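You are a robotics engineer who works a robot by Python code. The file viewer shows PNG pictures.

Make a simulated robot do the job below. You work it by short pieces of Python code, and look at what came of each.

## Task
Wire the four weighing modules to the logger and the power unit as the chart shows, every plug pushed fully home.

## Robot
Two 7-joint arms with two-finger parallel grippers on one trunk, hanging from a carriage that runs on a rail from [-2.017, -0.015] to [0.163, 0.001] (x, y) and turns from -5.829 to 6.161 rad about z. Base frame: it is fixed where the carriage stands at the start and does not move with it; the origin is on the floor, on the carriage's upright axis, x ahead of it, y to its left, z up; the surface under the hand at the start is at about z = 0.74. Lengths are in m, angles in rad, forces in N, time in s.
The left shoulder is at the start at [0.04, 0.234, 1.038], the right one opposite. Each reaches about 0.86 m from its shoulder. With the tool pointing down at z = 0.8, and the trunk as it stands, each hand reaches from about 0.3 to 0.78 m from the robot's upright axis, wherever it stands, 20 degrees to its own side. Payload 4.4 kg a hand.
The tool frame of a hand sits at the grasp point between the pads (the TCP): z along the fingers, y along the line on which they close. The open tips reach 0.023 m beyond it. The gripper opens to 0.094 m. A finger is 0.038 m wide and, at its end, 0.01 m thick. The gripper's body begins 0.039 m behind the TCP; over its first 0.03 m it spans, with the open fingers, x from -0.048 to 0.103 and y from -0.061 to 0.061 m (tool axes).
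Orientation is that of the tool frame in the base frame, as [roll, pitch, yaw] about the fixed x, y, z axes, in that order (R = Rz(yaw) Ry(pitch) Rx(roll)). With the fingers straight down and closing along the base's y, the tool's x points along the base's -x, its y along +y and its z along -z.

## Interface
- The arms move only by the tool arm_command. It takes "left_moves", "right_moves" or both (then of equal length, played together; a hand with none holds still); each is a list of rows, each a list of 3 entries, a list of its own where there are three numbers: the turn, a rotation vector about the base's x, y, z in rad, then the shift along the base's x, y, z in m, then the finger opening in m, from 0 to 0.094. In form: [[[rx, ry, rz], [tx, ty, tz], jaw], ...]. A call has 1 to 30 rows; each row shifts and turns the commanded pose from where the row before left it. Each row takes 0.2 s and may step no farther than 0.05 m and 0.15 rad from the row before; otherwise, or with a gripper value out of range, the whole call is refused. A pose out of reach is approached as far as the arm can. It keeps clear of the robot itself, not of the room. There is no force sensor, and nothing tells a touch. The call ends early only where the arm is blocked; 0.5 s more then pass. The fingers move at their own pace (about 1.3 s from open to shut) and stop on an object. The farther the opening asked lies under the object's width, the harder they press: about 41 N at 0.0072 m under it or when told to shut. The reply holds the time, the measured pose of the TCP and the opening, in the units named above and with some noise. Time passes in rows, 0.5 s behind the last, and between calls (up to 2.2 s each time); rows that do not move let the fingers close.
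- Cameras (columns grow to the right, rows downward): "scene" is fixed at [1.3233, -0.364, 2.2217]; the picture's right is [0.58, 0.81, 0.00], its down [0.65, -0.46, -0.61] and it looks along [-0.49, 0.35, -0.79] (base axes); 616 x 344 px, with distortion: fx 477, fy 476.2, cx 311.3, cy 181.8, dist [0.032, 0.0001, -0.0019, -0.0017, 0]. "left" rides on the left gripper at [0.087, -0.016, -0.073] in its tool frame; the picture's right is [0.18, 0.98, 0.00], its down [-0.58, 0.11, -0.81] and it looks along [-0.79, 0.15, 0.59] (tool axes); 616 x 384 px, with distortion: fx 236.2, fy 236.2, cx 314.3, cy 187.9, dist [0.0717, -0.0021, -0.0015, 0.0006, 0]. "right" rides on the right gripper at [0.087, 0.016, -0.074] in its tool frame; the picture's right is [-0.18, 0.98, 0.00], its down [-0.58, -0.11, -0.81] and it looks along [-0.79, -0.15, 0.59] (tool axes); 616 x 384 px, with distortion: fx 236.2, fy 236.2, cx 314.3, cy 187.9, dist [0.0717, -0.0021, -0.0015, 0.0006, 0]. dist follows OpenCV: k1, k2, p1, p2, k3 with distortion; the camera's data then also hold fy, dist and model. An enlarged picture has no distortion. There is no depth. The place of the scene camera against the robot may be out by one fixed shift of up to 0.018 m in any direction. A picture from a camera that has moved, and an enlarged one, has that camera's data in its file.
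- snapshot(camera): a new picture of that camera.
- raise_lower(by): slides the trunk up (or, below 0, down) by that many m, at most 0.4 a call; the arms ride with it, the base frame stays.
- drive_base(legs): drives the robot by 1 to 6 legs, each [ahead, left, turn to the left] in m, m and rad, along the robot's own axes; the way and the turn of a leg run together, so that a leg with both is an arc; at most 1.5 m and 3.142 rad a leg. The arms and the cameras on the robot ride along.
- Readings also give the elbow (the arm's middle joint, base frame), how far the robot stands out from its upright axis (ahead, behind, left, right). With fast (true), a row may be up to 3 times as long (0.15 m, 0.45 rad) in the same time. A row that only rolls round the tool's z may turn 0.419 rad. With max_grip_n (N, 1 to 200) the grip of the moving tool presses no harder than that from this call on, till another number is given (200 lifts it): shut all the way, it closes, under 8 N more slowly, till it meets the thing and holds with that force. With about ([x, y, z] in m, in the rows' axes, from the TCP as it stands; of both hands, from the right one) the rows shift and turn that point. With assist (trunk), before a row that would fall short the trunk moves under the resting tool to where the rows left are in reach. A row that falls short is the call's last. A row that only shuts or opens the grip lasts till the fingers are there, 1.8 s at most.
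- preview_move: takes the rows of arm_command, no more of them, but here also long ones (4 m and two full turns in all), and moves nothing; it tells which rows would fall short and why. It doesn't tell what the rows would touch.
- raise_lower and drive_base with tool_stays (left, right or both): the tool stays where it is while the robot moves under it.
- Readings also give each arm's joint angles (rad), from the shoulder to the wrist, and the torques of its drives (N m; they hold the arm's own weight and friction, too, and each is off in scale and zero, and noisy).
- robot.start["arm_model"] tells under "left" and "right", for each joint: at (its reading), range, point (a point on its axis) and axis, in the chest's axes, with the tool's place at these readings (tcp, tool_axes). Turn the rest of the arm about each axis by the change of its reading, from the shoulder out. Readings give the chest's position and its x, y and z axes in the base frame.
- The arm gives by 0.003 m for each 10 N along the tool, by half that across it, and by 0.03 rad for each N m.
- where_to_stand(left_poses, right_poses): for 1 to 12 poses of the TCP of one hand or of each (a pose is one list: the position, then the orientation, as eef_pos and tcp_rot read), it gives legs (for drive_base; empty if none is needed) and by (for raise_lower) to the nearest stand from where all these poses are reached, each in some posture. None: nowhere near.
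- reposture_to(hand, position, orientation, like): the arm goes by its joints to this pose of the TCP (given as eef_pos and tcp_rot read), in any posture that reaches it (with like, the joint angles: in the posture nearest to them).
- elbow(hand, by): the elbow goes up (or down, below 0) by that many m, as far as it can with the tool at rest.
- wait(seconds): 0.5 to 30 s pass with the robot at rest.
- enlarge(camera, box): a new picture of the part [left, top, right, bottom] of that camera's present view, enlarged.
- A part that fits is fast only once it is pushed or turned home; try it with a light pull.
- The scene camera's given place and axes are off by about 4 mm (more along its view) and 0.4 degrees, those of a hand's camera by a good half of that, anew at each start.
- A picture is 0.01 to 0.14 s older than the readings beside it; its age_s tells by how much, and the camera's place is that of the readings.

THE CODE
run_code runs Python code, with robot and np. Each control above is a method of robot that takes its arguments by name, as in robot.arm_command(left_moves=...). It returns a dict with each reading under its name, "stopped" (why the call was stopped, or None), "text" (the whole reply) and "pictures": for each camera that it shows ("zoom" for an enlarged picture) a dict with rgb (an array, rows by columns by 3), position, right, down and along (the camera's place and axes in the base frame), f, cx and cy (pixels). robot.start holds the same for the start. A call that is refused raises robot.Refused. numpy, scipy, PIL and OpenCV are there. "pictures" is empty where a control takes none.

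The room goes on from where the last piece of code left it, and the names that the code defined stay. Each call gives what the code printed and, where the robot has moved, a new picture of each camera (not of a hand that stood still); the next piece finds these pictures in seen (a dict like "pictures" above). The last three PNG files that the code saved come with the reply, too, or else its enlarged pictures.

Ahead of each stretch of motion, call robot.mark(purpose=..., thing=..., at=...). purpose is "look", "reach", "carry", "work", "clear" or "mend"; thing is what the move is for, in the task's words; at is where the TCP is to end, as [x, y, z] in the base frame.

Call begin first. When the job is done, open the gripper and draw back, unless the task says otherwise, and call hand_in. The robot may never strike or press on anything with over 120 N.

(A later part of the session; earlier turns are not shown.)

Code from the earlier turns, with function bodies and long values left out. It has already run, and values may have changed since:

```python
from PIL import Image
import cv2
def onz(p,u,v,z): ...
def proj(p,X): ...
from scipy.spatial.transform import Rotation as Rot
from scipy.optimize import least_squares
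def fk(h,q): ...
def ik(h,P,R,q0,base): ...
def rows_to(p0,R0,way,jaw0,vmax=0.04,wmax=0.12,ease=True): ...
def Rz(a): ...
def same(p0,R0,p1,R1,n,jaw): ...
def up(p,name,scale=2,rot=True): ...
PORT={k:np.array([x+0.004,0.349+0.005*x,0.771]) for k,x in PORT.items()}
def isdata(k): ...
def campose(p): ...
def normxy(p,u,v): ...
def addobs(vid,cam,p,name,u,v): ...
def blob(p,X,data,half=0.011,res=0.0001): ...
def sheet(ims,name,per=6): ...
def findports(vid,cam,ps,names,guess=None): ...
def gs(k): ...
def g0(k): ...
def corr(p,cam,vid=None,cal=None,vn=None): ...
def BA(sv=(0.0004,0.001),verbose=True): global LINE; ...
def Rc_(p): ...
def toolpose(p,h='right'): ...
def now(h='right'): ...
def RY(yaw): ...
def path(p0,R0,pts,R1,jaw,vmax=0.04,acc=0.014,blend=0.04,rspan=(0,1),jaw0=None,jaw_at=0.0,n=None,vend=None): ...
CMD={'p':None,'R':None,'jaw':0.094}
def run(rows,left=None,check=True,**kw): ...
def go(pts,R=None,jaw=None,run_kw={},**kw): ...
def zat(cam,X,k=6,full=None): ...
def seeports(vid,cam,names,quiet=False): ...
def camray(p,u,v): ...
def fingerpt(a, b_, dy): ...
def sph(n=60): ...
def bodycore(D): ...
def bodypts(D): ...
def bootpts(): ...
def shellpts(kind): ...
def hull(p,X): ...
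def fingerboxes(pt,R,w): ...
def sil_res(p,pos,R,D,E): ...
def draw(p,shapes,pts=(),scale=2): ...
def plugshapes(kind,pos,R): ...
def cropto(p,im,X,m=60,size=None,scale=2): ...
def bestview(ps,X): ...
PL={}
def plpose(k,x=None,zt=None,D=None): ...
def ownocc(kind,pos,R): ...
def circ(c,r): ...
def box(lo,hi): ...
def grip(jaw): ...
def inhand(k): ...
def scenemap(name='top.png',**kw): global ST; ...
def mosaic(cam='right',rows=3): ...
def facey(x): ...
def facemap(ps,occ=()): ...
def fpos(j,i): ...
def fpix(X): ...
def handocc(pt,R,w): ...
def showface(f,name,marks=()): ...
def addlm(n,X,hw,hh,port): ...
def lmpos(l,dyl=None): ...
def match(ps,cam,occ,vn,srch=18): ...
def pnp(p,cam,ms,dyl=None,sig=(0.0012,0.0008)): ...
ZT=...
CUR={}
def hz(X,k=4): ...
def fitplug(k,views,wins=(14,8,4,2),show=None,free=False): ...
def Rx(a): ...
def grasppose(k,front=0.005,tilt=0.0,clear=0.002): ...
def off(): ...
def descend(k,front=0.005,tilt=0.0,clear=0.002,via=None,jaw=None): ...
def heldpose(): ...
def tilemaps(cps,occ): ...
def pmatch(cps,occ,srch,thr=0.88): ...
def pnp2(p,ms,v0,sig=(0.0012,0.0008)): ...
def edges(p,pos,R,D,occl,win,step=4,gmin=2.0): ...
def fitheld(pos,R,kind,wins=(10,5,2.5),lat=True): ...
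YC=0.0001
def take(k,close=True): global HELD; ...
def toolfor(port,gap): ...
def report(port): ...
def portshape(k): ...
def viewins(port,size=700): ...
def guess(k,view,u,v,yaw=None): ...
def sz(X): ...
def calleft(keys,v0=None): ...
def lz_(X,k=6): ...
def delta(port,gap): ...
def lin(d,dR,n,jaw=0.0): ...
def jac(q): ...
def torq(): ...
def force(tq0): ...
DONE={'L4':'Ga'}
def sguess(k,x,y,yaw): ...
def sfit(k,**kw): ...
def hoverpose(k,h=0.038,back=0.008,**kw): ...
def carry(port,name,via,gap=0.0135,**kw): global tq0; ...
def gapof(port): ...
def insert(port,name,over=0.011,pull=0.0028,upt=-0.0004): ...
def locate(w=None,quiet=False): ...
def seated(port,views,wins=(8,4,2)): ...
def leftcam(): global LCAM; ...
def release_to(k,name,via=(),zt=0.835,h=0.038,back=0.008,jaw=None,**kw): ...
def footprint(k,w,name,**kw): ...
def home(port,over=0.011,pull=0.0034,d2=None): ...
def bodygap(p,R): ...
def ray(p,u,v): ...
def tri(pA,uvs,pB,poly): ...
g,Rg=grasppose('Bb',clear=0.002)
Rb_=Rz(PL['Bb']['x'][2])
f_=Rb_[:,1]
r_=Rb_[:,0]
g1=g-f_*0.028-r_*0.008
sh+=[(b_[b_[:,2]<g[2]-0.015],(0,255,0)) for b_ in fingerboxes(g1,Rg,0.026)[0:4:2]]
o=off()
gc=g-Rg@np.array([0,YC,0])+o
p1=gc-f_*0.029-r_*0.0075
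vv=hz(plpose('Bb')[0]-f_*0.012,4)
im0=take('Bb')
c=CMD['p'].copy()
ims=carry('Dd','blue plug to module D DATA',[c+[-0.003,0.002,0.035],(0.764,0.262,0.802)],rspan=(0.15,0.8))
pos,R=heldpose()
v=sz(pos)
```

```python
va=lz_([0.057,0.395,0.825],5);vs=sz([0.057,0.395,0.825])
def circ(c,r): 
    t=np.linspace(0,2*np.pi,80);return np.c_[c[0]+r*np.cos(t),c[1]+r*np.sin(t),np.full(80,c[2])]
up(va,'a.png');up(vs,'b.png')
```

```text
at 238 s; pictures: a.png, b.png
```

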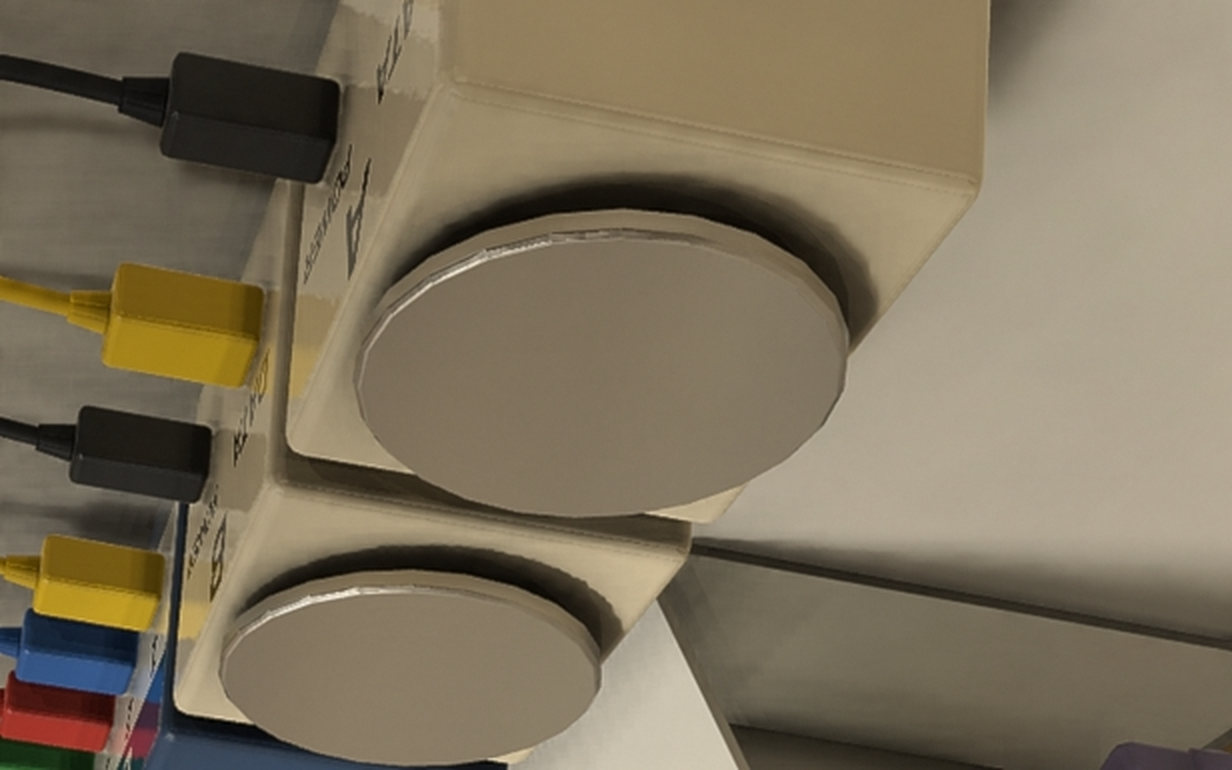

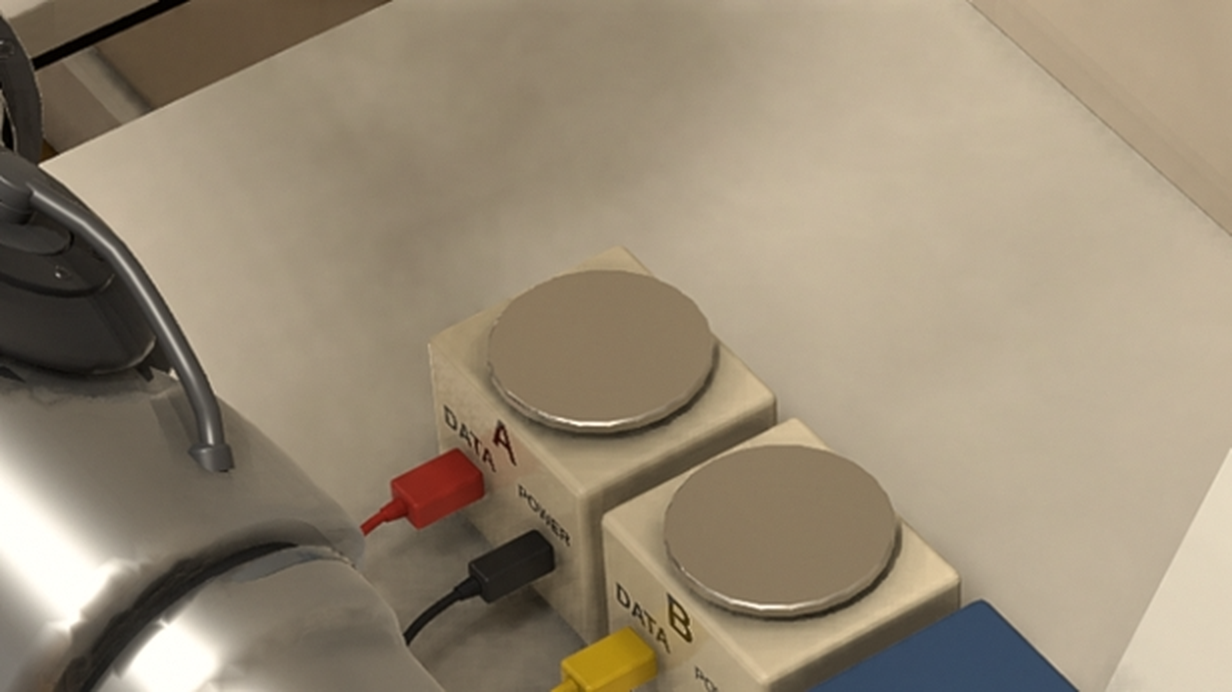

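```python
A_=np.array([(485,253),(610,234),(720,251),(815,310),(843,375),(800,450),(700,500),(570,516),(440,485),(375,430),(360,375),(400,305)])/2
S_=np.array([(600,270),(680,292),(714,345),(680,402),(600,425),(520,402),(489,350),(520,295)])/2
def res(x):
    return np.r_[[np.linalg.norm(onz(va,u,v,x[2])[:2]-x[:2])-x[3] for u,v in A_],[np.linalg.norm(onz(vs,u,v,x[2])[:2]-x[:2])-x[3] for u,v in S_]]
s=least_squares(res,[0.057,0.395,0.825,0.042]);print(s.x,np.abs(s.fun).max())
```

```text
[0.056  0.3913 0.8262 0.0392] 0.0009372586572915162
at 238 s; pictures: none, as the robot has not moved
```

```python
ok=insert('Dd','blue plug into module D DATA',upt=-0.0002)
print(ok)
scenemap()
sguess('K3b',0.832,0.233,-69);ims=sfit('K3b');sheet(ims,'a.png')
up(sz([0.80,0.25,ZT+0.006]),'b.png')
```

```text
Dd tip across -0.51 up -0.49 | body gap 15.67 mm | pitch roll yaw deg [-0.24  0.11  0.19]
t 238.9 stopped None cmd [0.7618 0.3291 0.7892] cam-cmd mm [-0.6 -5.4  1. ] rot mrad [-10.1   3.9   1.6] eef-cam [0.4 2.2 0.3] w 0.0168
Dd tip across 0.49 up -0.37 | body gap 6.11 mm | pitch roll yaw deg [-0.58  0.21  0.15]
force on plug N [ 2.4  8.2 -2.8]
t 240.0 stopped None cmd [0.7617 0.3424 0.7892] cam-cmd mm [  0.6 -12.6   0.3] rot mrad [-19.8   7.1   2.7] eef-cam [-1.1  1.9  1. ] w 0.0168
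Dd tip across 0.26 up -0.40 | body gap -0.74 mm | pitch roll yaw deg [-0.21  0.43  0.17]
force on plug N [ 5.7 20.7 -6.8]
fit held: n 158 res 0.08 shift (across, along) mm [-0.    0.19]
seat figure -0.53 (home is about -0.5)
t 240.8 stopped None cmd [0.7618 0.3286 0.7892] cam-cmd mm [-0.8  2.8 -0.2] rot mrad [-1.3  0.7  3.3] eef-cam [-0.   0.3  1.6] w 0.0168
Dd tip across 0.27 up -0.22 | body gap -0.75 mm | pitch roll yaw deg [-0.08  0.07  0.21]
force on plug N [-1.1 -3.4  4.1]
HOLDS
True
K3b [0.8456 0.2387] yaw -66.3 n [39] med res 0.17
at 241 s; pictures: scene, right, top.png, a.png, b.png
```

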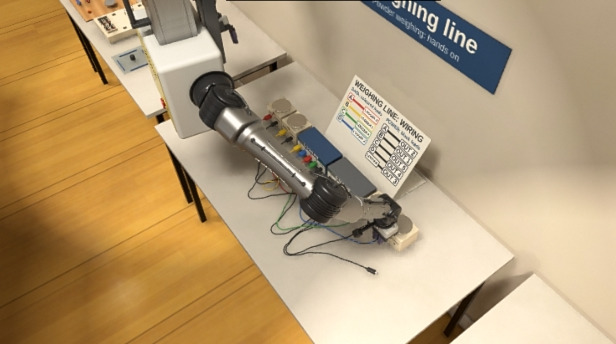

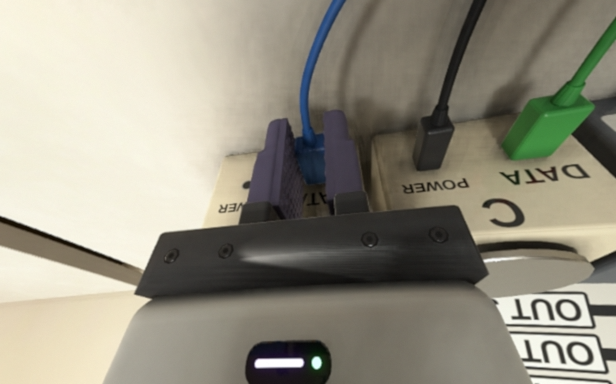

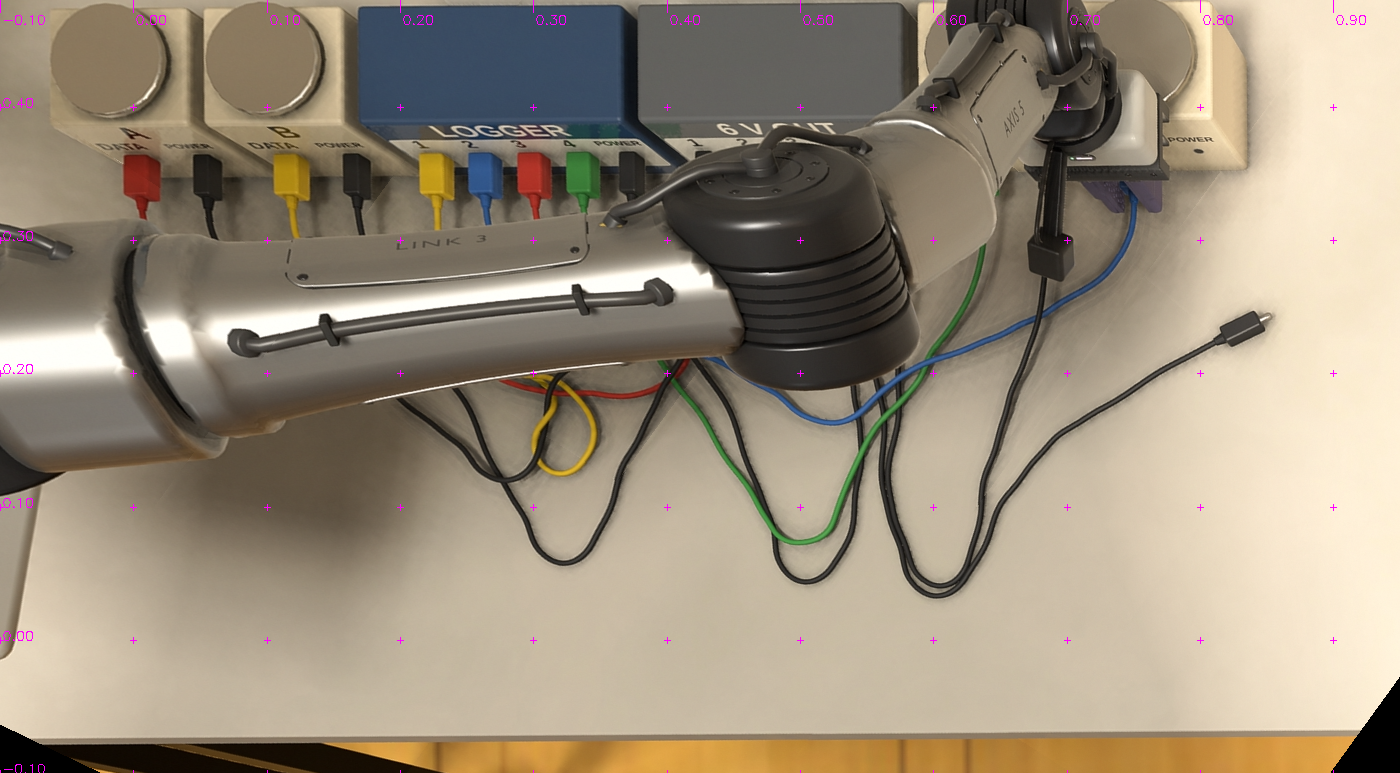

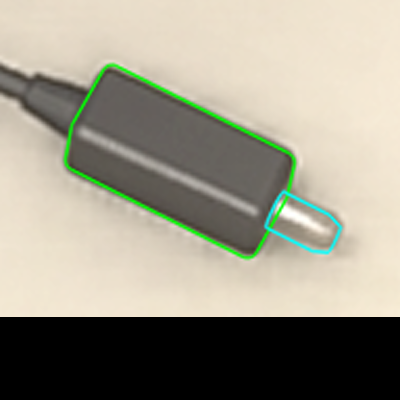

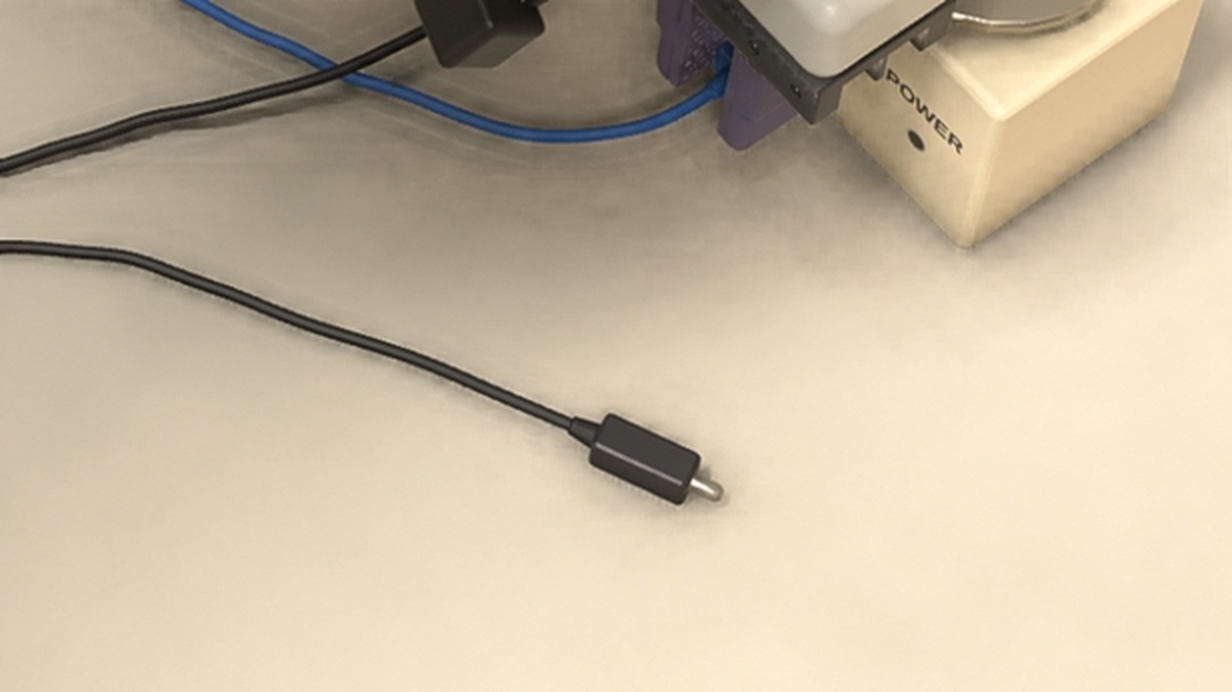

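```python
c=CMD['p'].copy();hp,Rg=hoverpose('K3b',0.038,0.008)
a=c+[0,-0.008,0];a[2]=0.832;b_=hp.copy();b_[2]=0.832;pts=[a,b_,hp]
Lt=sum(np.linalg.norm(u-v) for u,v in zip([c]+pts[:-1],pts))
rows=path(c,CMD['R'],pts,Rg,0.024,jaw0=0.026,jaw_at=min(0.5,0.04/Lt),rspan=(min(0.4,0.03/Lt),0.95),blend=0.03)
p=c.copy();R=CMD['R'].copy();worst=1
for r_w in rows:
    R=Rot.from_rotvec(r_w[0]).as_matrix()@R;p=p+r_w[1];gp,zz=bodygap(p,R)
    bad=[(g_,z_) for g_,z_ in zip(gp[4:6],zz[4:6]) if z_<0.83 and g_<2.5]
    print(np.round(p,3),gp[4:6],zz[4:6]);worst=worst and not bad
r=robot.preview_move(right_moves=[[list(map(float,a_)),list(map(float,b__)),float(j)] for a_,b__,j in rows]);print(r['text'])
if worst and 'every row is in reach' in r['text']:
    ims=release_to('K3b','black plug for module D POWER',zt=0.832)
    sheet(ims,'a.png');footprint('K3b',0.024,'b.png')
```

```text
[0.762 0.328 0.793] [5.5 5.5] [0.77 0.77]
[0.762 0.326 0.801] [7.1 7.1] [0.778 0.778]
[0.762 0.324 0.815] [9.8 9.8] [0.791 0.792]
[0.765 0.316 0.826] [20.2 15.2] [0.803 0.803]
[0.771 0.304 0.831] [35.3 24.8] [0.808 0.808]
[0.779 0.291 0.832] [51.3 35.4] [0.809 0.809]
[0.786 0.279 0.832] [67.5 46.5] [0.809 0.809]
[0.793 0.266 0.832] [83.7 58. ] [0.809 0.809]
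[0.8   0.254 0.832] [100.1  70. ] [0.809 0.809]
[0.807 0.241 0.831] [116.3  82.4] [0.808 0.808]
[0.814 0.23  0.826] [131.6  94.3] [0.803 0.803]
[0.816 0.226 0.814] [138.6  98.8] [0.791 0.791]
[0.816 0.226 0.805] [139.5  99.1] [0.782 0.782]
[0.816 0.226 0.802] [139.5  99.1] [0.779 0.779]
every row is in reach
t 241.9 stopped None cmd [0.7618 0.3286 0.7892] cam-cmd mm [ 0.5 -1.3  1.1] rot mrad [-2.2  0.8  0.8] eef-cam [-0.8  1.3  0. ] w 0.0256
t 245.0 stopped None cmd [0.8163 0.2259 0.8016] cam-cmd mm [-0.2  1.9  1.2] rot mrad [-0.5  8.3 -2.6] eef-cam [0.8 0.4 0. ] w 0.0236
located 63 med 0.03 sd [0.18 0.32 0.21] true [0.8172 0.2243 0.802 ] true-cmd [ 0.9 -1.5  0.5] rot [-0.6  8.3 -2.5] true-cam [ 1.1 -3.4 -0.8]
K3b [0.8459 0.2389] yaw -64.3 n [86] med res 0.04
at 245 s; pictures: scene, right, a.png, b.png
```

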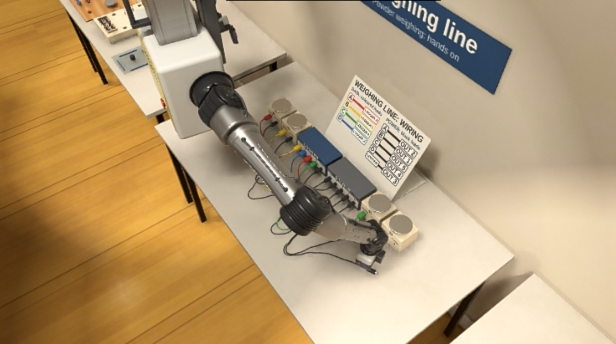

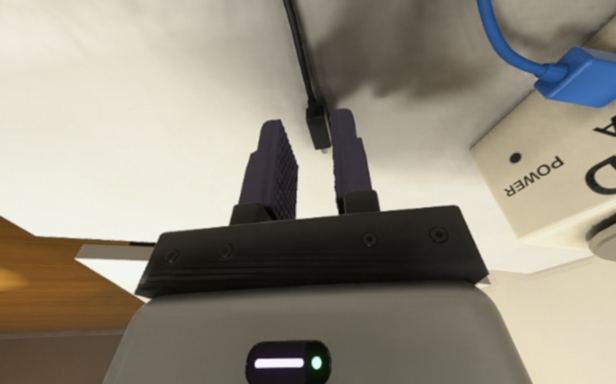

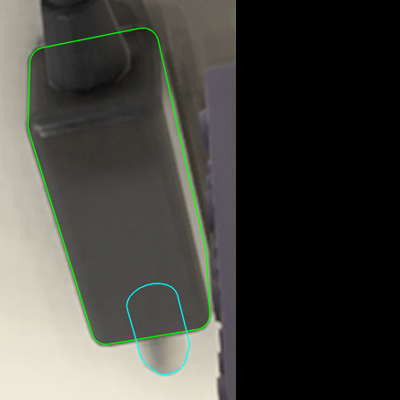

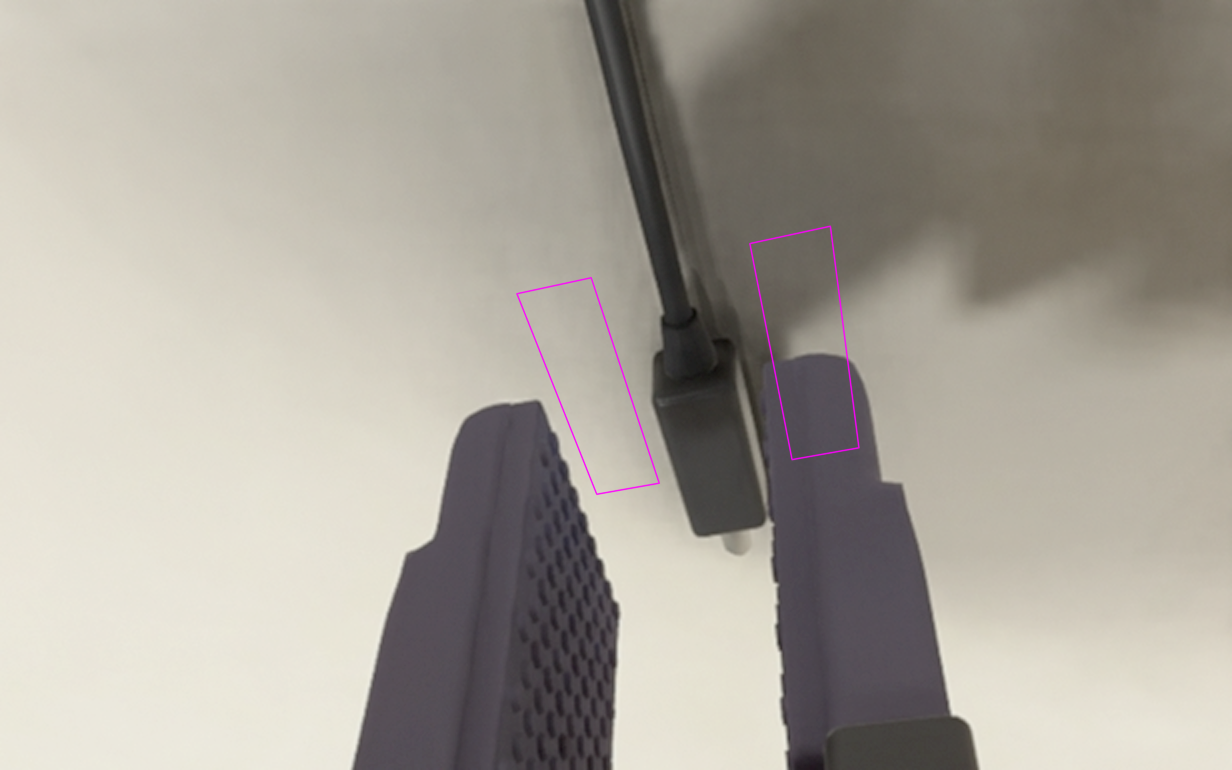

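```python
descend('K3b',clear=0.0026)
im0=take('K3b')
c=CMD['p'].copy()
ims=carry('Dp','black plug to module D POWER',[c+[-0.003,0.004,0.035],(0.811,0.262,0.801)],rspan=(0.15,0.8))
sheet(ims,'a.png');sheet([im0],'b.png')
```

```text
gap (array([118.2,  89.3, 159.8,  65.7, 136.1,  96.3, 118.2,  89.3]), array([0.808, 0.808, 0.803, 0.803, 0.741, 0.741, 0.803, 0.803]))
t 246.4 stopped None cmd [0.8234 0.23   0.7637] cam-cmd mm [ 0.  -0.1 -0.7] rot mrad [ 6.   5.5 -4.9] eef-cam [1.3 1.4 1.9] w 0.0236
t 247.2 stopped None cmd [0.8234 0.23   0.7637] cam-cmd mm [ 0.3 -0.7  0.5] rot mrad [5.4 3.9 4.1] eef-cam [1.1 1.9 0.8] w 0.0118
located 40 med 0.04 sd [0.28 0.52 0.24] true [0.8246 0.2278 0.764 ] true-cmd [ 1.2 -2.1  0.3] rot [5.4 4.  4.1] true-cam [ 0.8 -1.4 -0.2]
fit held: n 123 res 0.14 shift (across, along) mm [-0.   0.1]
held [-24.15   0.1   19.24]
t 251.2 stopped None cmd [0.8094 0.314  0.7901] cam-cmd mm [-0.  -1.4 -0.6] rot mrad [-7.7 -1.2  1.2] eef-cam [-1.2  0.5  2.3] w 0.0118
located 55 med 0.03 sd [0.15 0.19 0.16] true [0.8094 0.3129 0.7907] true-cmd [ 0.  -1.1  0.6] rot [-7.6 -0.9  1.2] true-cam [0.1 0.3 1.2]
Dp tip across 0.01 up -0.19 | body gap 15.76 mm | pitch roll yaw deg [-0.43 -0.05  0.07]
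fit held: n 123 res 0.08 shift (across, along) mm [-0.  -0.1]
at 251 s; pictures: scene, right, a.png, b.png
```

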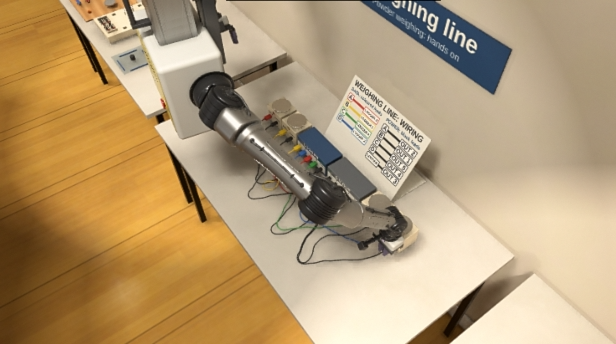

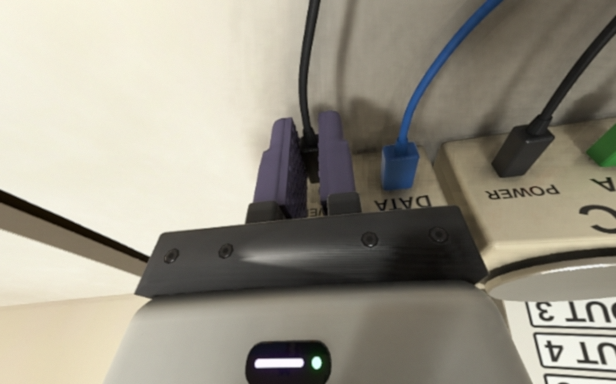

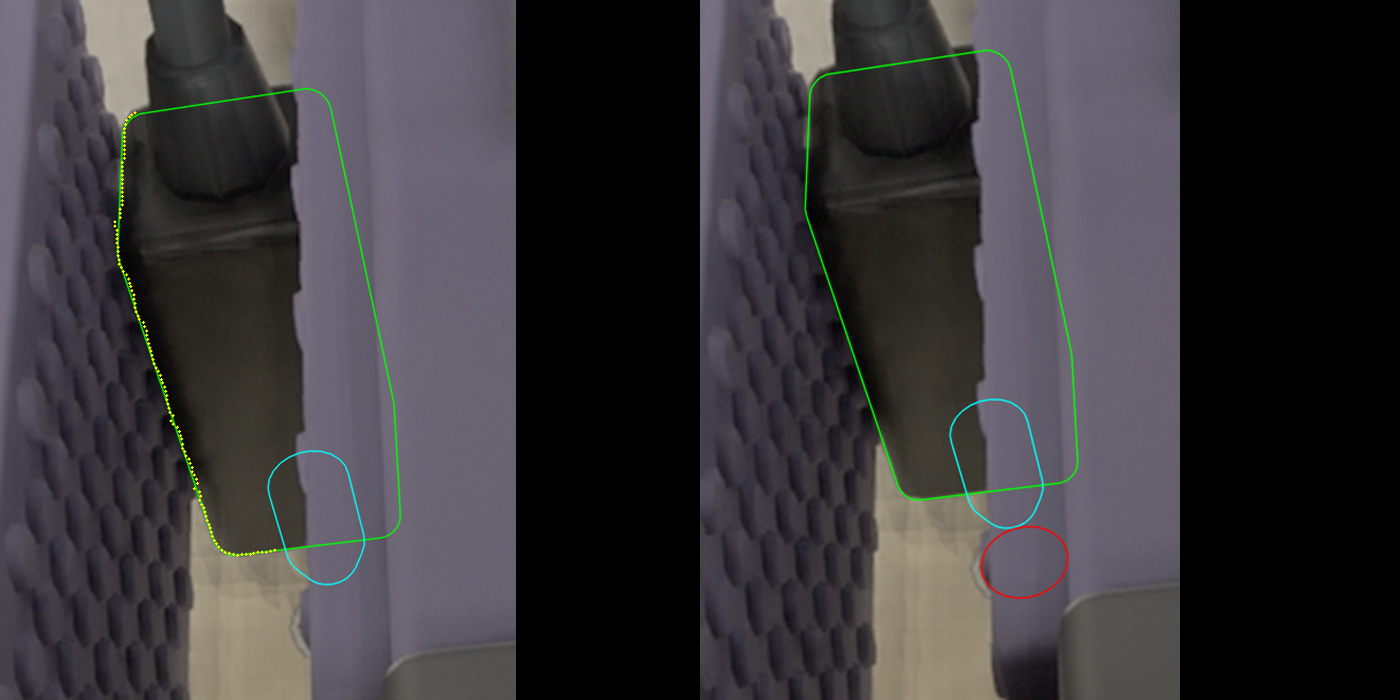

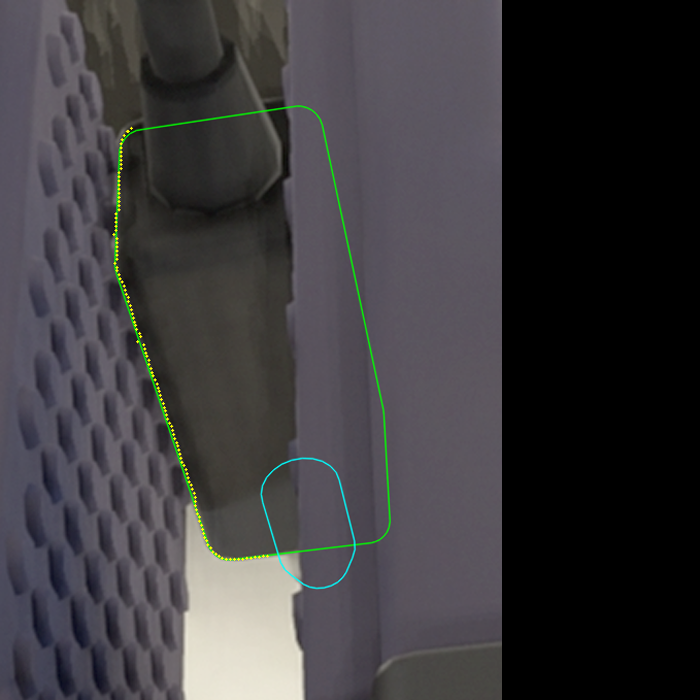

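```python
ok=insert('Dp','black plug into module D POWER',upt=-0.0002)
print(ok,len(DONE))
```

```text
Dp tip across 0.01 up -0.19 | body gap 15.76 mm | pitch roll yaw deg [-0.43 -0.05  0.07]
t 252.4 stopped None cmd [0.8092 0.3282 0.7901] cam-cmd mm [-0.1 -3.9  0.8] rot mrad [-11.6   3.4   5.6] eef-cam [0.3 2.  1.1] w 0.0118
Dp tip across -0.01 up -0.80 | body gap 4.51 mm | pitch roll yaw deg [-0.67  0.19  0.33]
force on plug N [ 1.6  6.8 -0.9]
t 253.3 stopped None cmd [0.8092 0.3415 0.7901] cam-cmd mm [  0.8 -12.1   1.1] rot mrad [-23.5   4.5   1.8] eef-cam [0.1 1.4 1.4] w 0.0118
Dp tip across 0.12 up -0.61 | body gap -0.99 mm | pitch roll yaw deg [-0.43  0.27  0.1 ]
force on plug N [ 2.5 17.4 -2.2]
fit held: n 121 res 0.15 shift (across, along) mm [-0.   -0.07]
seat figure -0.31 (home is about -0.5)
t 254.2 stopped None cmd [0.8093 0.3277 0.7901] cam-cmd mm [ 0.3  2.4 -0.4] rot mrad [-0.6 -2.2 -0. ] eef-cam [0.2 0.6 2.7] w 0.0118
Dp tip across 0.13 up -0.48 | body gap -0.85 mm | pitch roll yaw deg [-0.04 -0.12  0.01]
force on plug N [-3.8 -2.2  1.8]
HOLDS
True 18
at 254 s; pictures: scene, right, 2831_zoom.png, 2832_zoom.png, 2833_zoom.png
```

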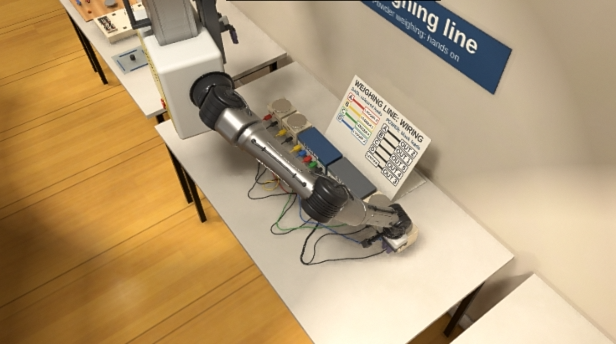

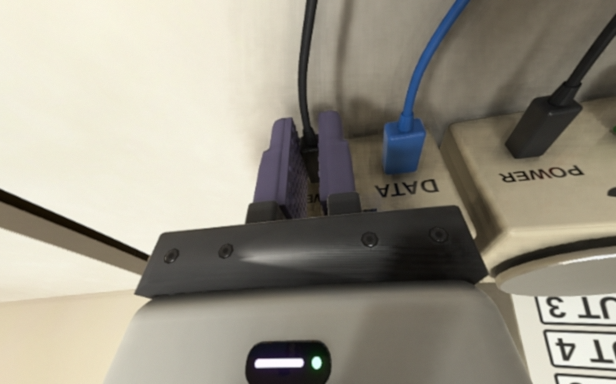

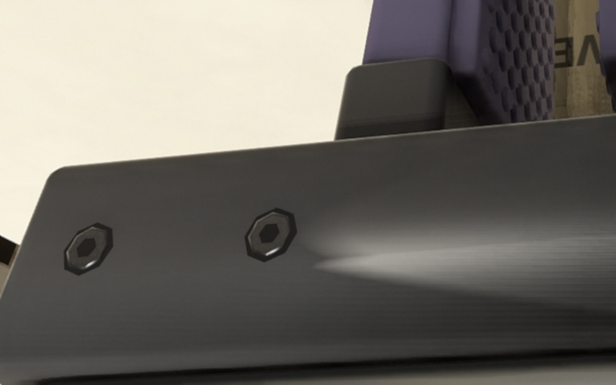

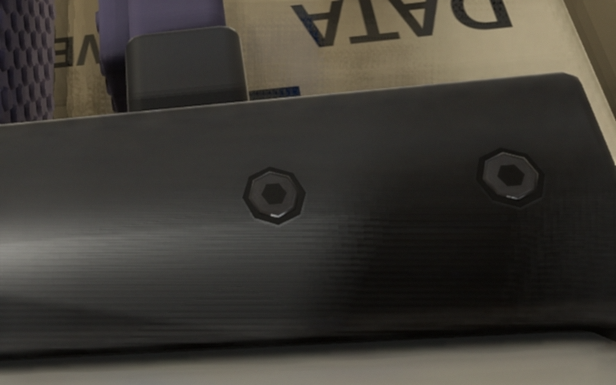

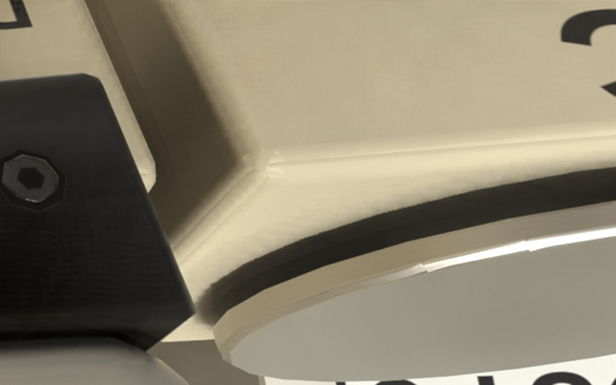

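```python
c=CMD['p'].copy();end=np.array([0.76,0.08,0.96])
pts=[c+[0,-0.008,0.05],end]
rows=path(c,CMD['R'],pts,CMD['R'],0.06,jaw0=0.022,jaw_at=0.25,blend=0.04)
r=robot.preview_move(right_moves=[[list(map(float,a_)),list(map(float,b__)),float(j)] for a_,b__,j in rows]);print(r['text'],[round(j,3) for _,_,j in rows])
if 'every row is in reach' in r['text']:
    robot.mark(purpose='clear',thing='last plug, now home',at=end.tolist())
    grip(0.022)
    go(pts,None,0.06,jaw0=0.022,jaw_at=0.25,blend=0.04)
    scenemap()
```

```text
every row is in reach [0.022, 0.022, 0.022, 0.022, 0.06, 0.06, 0.06, 0.06, 0.06, 0.06, 0.06]
t 255.0 stopped None cmd [0.8093 0.3277 0.7901] cam-cmd mm [-0.3 -0.4  0.1] rot mrad [-6.8  4.1  1. ] eef-cam [0.2 1.8 1.7] w 0.0219
t 257.6 stopped None cmd [0.76 0.08 0.96] cam-cmd mm [ 0.2 -0.2  0.7] rot mrad [-5.8  0.  -0.5] eef-cam [0.  1.7 2. ] w 0.0598
at 258 s; pictures: scene, right, top.png
```

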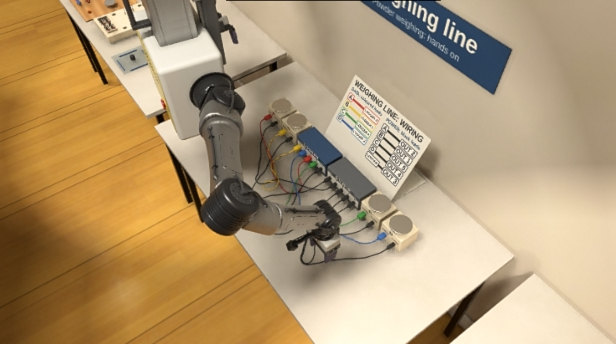

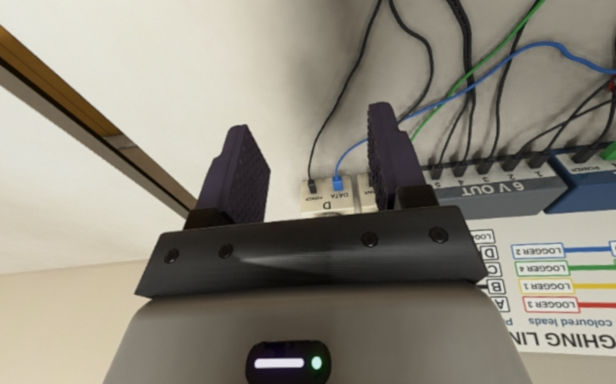

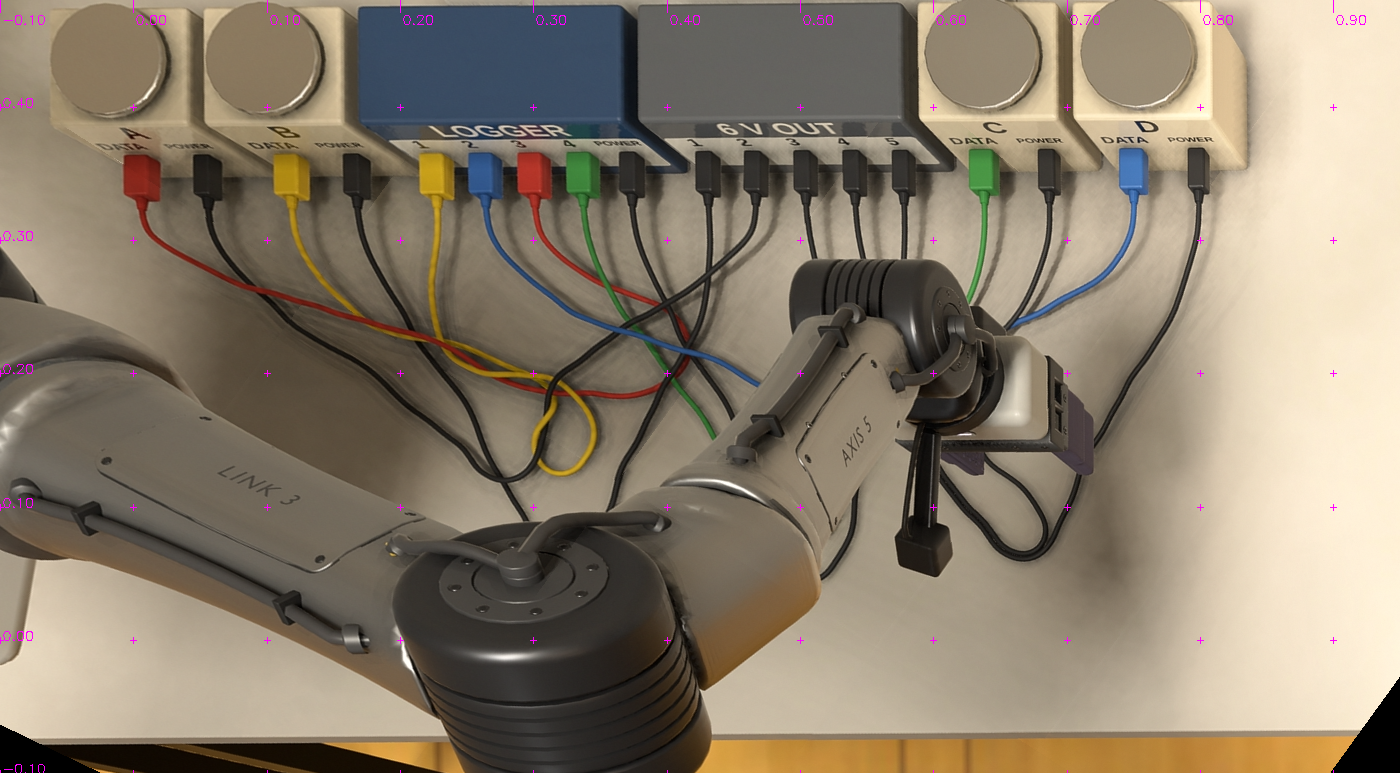

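```python
order=['Ad','Ap','Bd','Bp','L1','L2','L3','L4','Lp','O1','O2','O3','O4','O5','Cd','Cp','Dd','Dp']
ims=[]
for k in order:
    v=sz(PORT[k]-[0,0.014,0])
    ims+=seated(k,[(v,[])],wins=(6,4,2))
def grid(ims,n,name,s=230):
    rows=[]
    for i in range(0,len(ims),n):
        row=np.zeros((s,s*n,3),np.uint8)
        for j,im in enumerate(ims[i:i+n]):
            im=np.array(im);k=s/max(im.shape[:2]);im=cv2.resize(im,None,fx=k,fy=k,interpolation=cv2.INTER_AREA)[:s,:s];row[:im.shape[0],j*s:j*s+im.shape[1]]=im
        rows.append(row)
    Image.fromarray(np.vstack(rows)).save(name)
grid(ims,6,'a.png')
up(robot.enlarge(camera='scene',box=[300,70,470,200])['pictures']['zoom'],'b.png')
up(lz_([0.25,0.33,0.771],3.2),'c.png')
```

```text
Ad seated: gap 0.04 mm across -0.36 up 0.09 n [57] res 0.18
Ap seated: gap -0.00 mm across -0.03 up 0.00 n [52] res 0.10
Bd seated: gap 0.08 mm across -0.00 up 0.00 n [60] res 0.10
Bp seated: gap -0.00 mm across -0.01 up -0.01 n [54] res 0.11
L1 seated: gap 0.17 mm across -0.04 up 0.02 n [62] res 0.08
L2 seated: gap -0.06 mm across 0.01 up -0.01 n [62] res 0.11
L3 seated: gap -0.03 mm across -0.05 up 0.02 n [63] res 0.11
L4 seated: gap -0.10 mm across -0.00 up 0.00 n [63] res 0.10
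Lp seated: gap -0.27 mm across -0.00 up -0.00 n [57] res 0.04
O1 seated: gap -0.07 mm across 0.18 up -0.02 n [57] res 0.02
O2 seated: gap -0.13 mm across -0.30 up 0.02 n [58] res 0.15
O3 seated: gap -0.04 mm across 0.09 up -0.02 n [57] res 0.04
O4 seated: gap -0.18 mm across 0.08 up -0.02 n [59] res 0.01
O5 seated: gap -0.17 mm across 0.03 up -0.01 n [60] res 0.01
Cd seated: gap -0.41 mm across 0.10 up -0.01 n [70] res 0.09
Cp seated: gap -0.14 mm across -0.01 up 0.01 n [61] res 0.01
Dd seated: gap -0.21 mm across -0.01 up 0.00 n [71] res 0.01
Dp seated: gap -0.21 mm across -0.01 up 0.00 n [62] res 0.04
at 258 s; pictures: a.png, b.png, c.png
```

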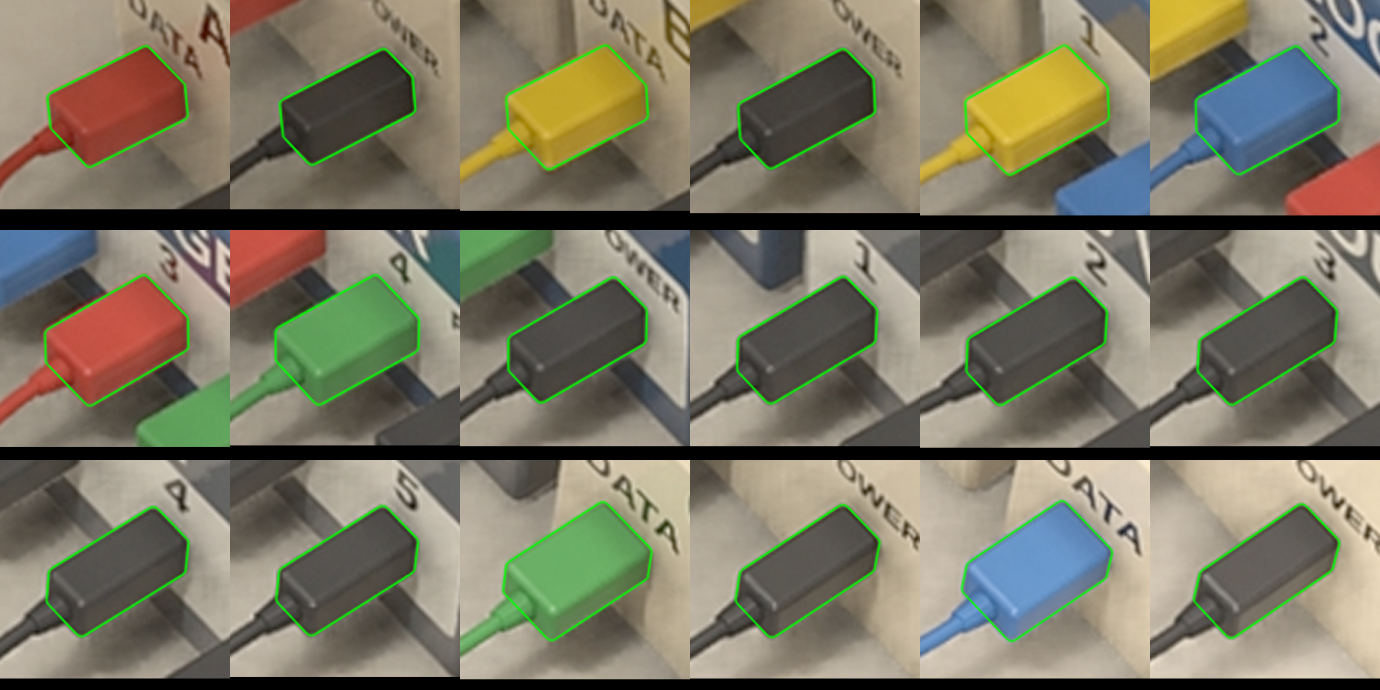

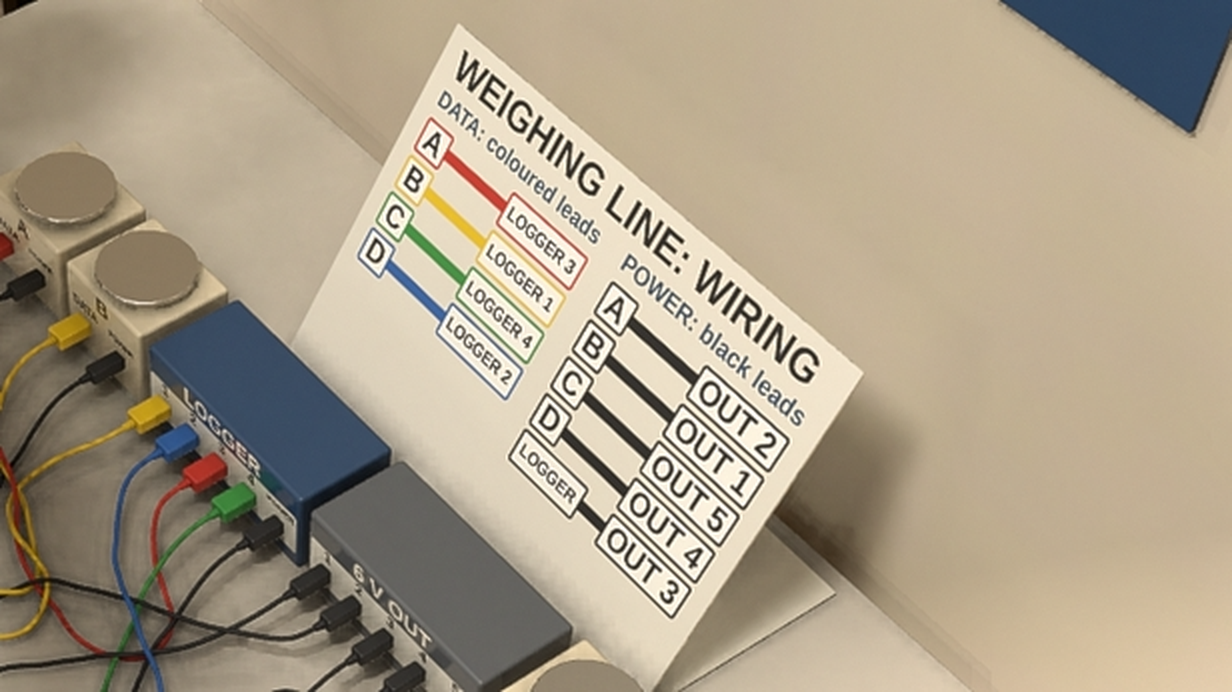

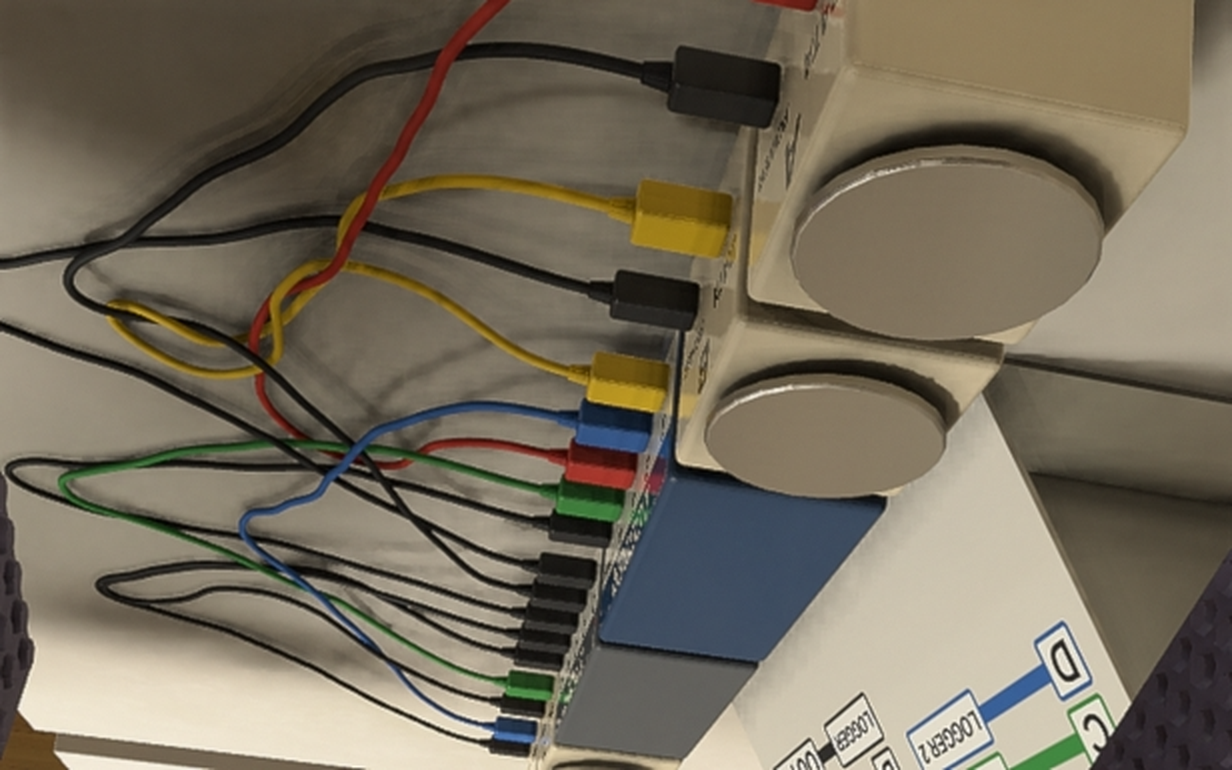

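```python
up(robot.enlarge(camera='right',box=[400,0,554,96])['pictures']['zoom'],'a.png')
up(robot.enlarge(camera='right',box=[400,90,554,186])['pictures']['zoom'],'b.png')
s0=robot.start['pictures']['scene']['rgb'];s1=robot.snapshot(camera='scene')['pictures']['scene']['rgb']
Image.fromarray(np.vstack([s0,s1])).resize((1232,1376),Image.LANCZOS).save('c.png')
```

```text
at 258 s; pictures: a.png, b.png, c.png
```

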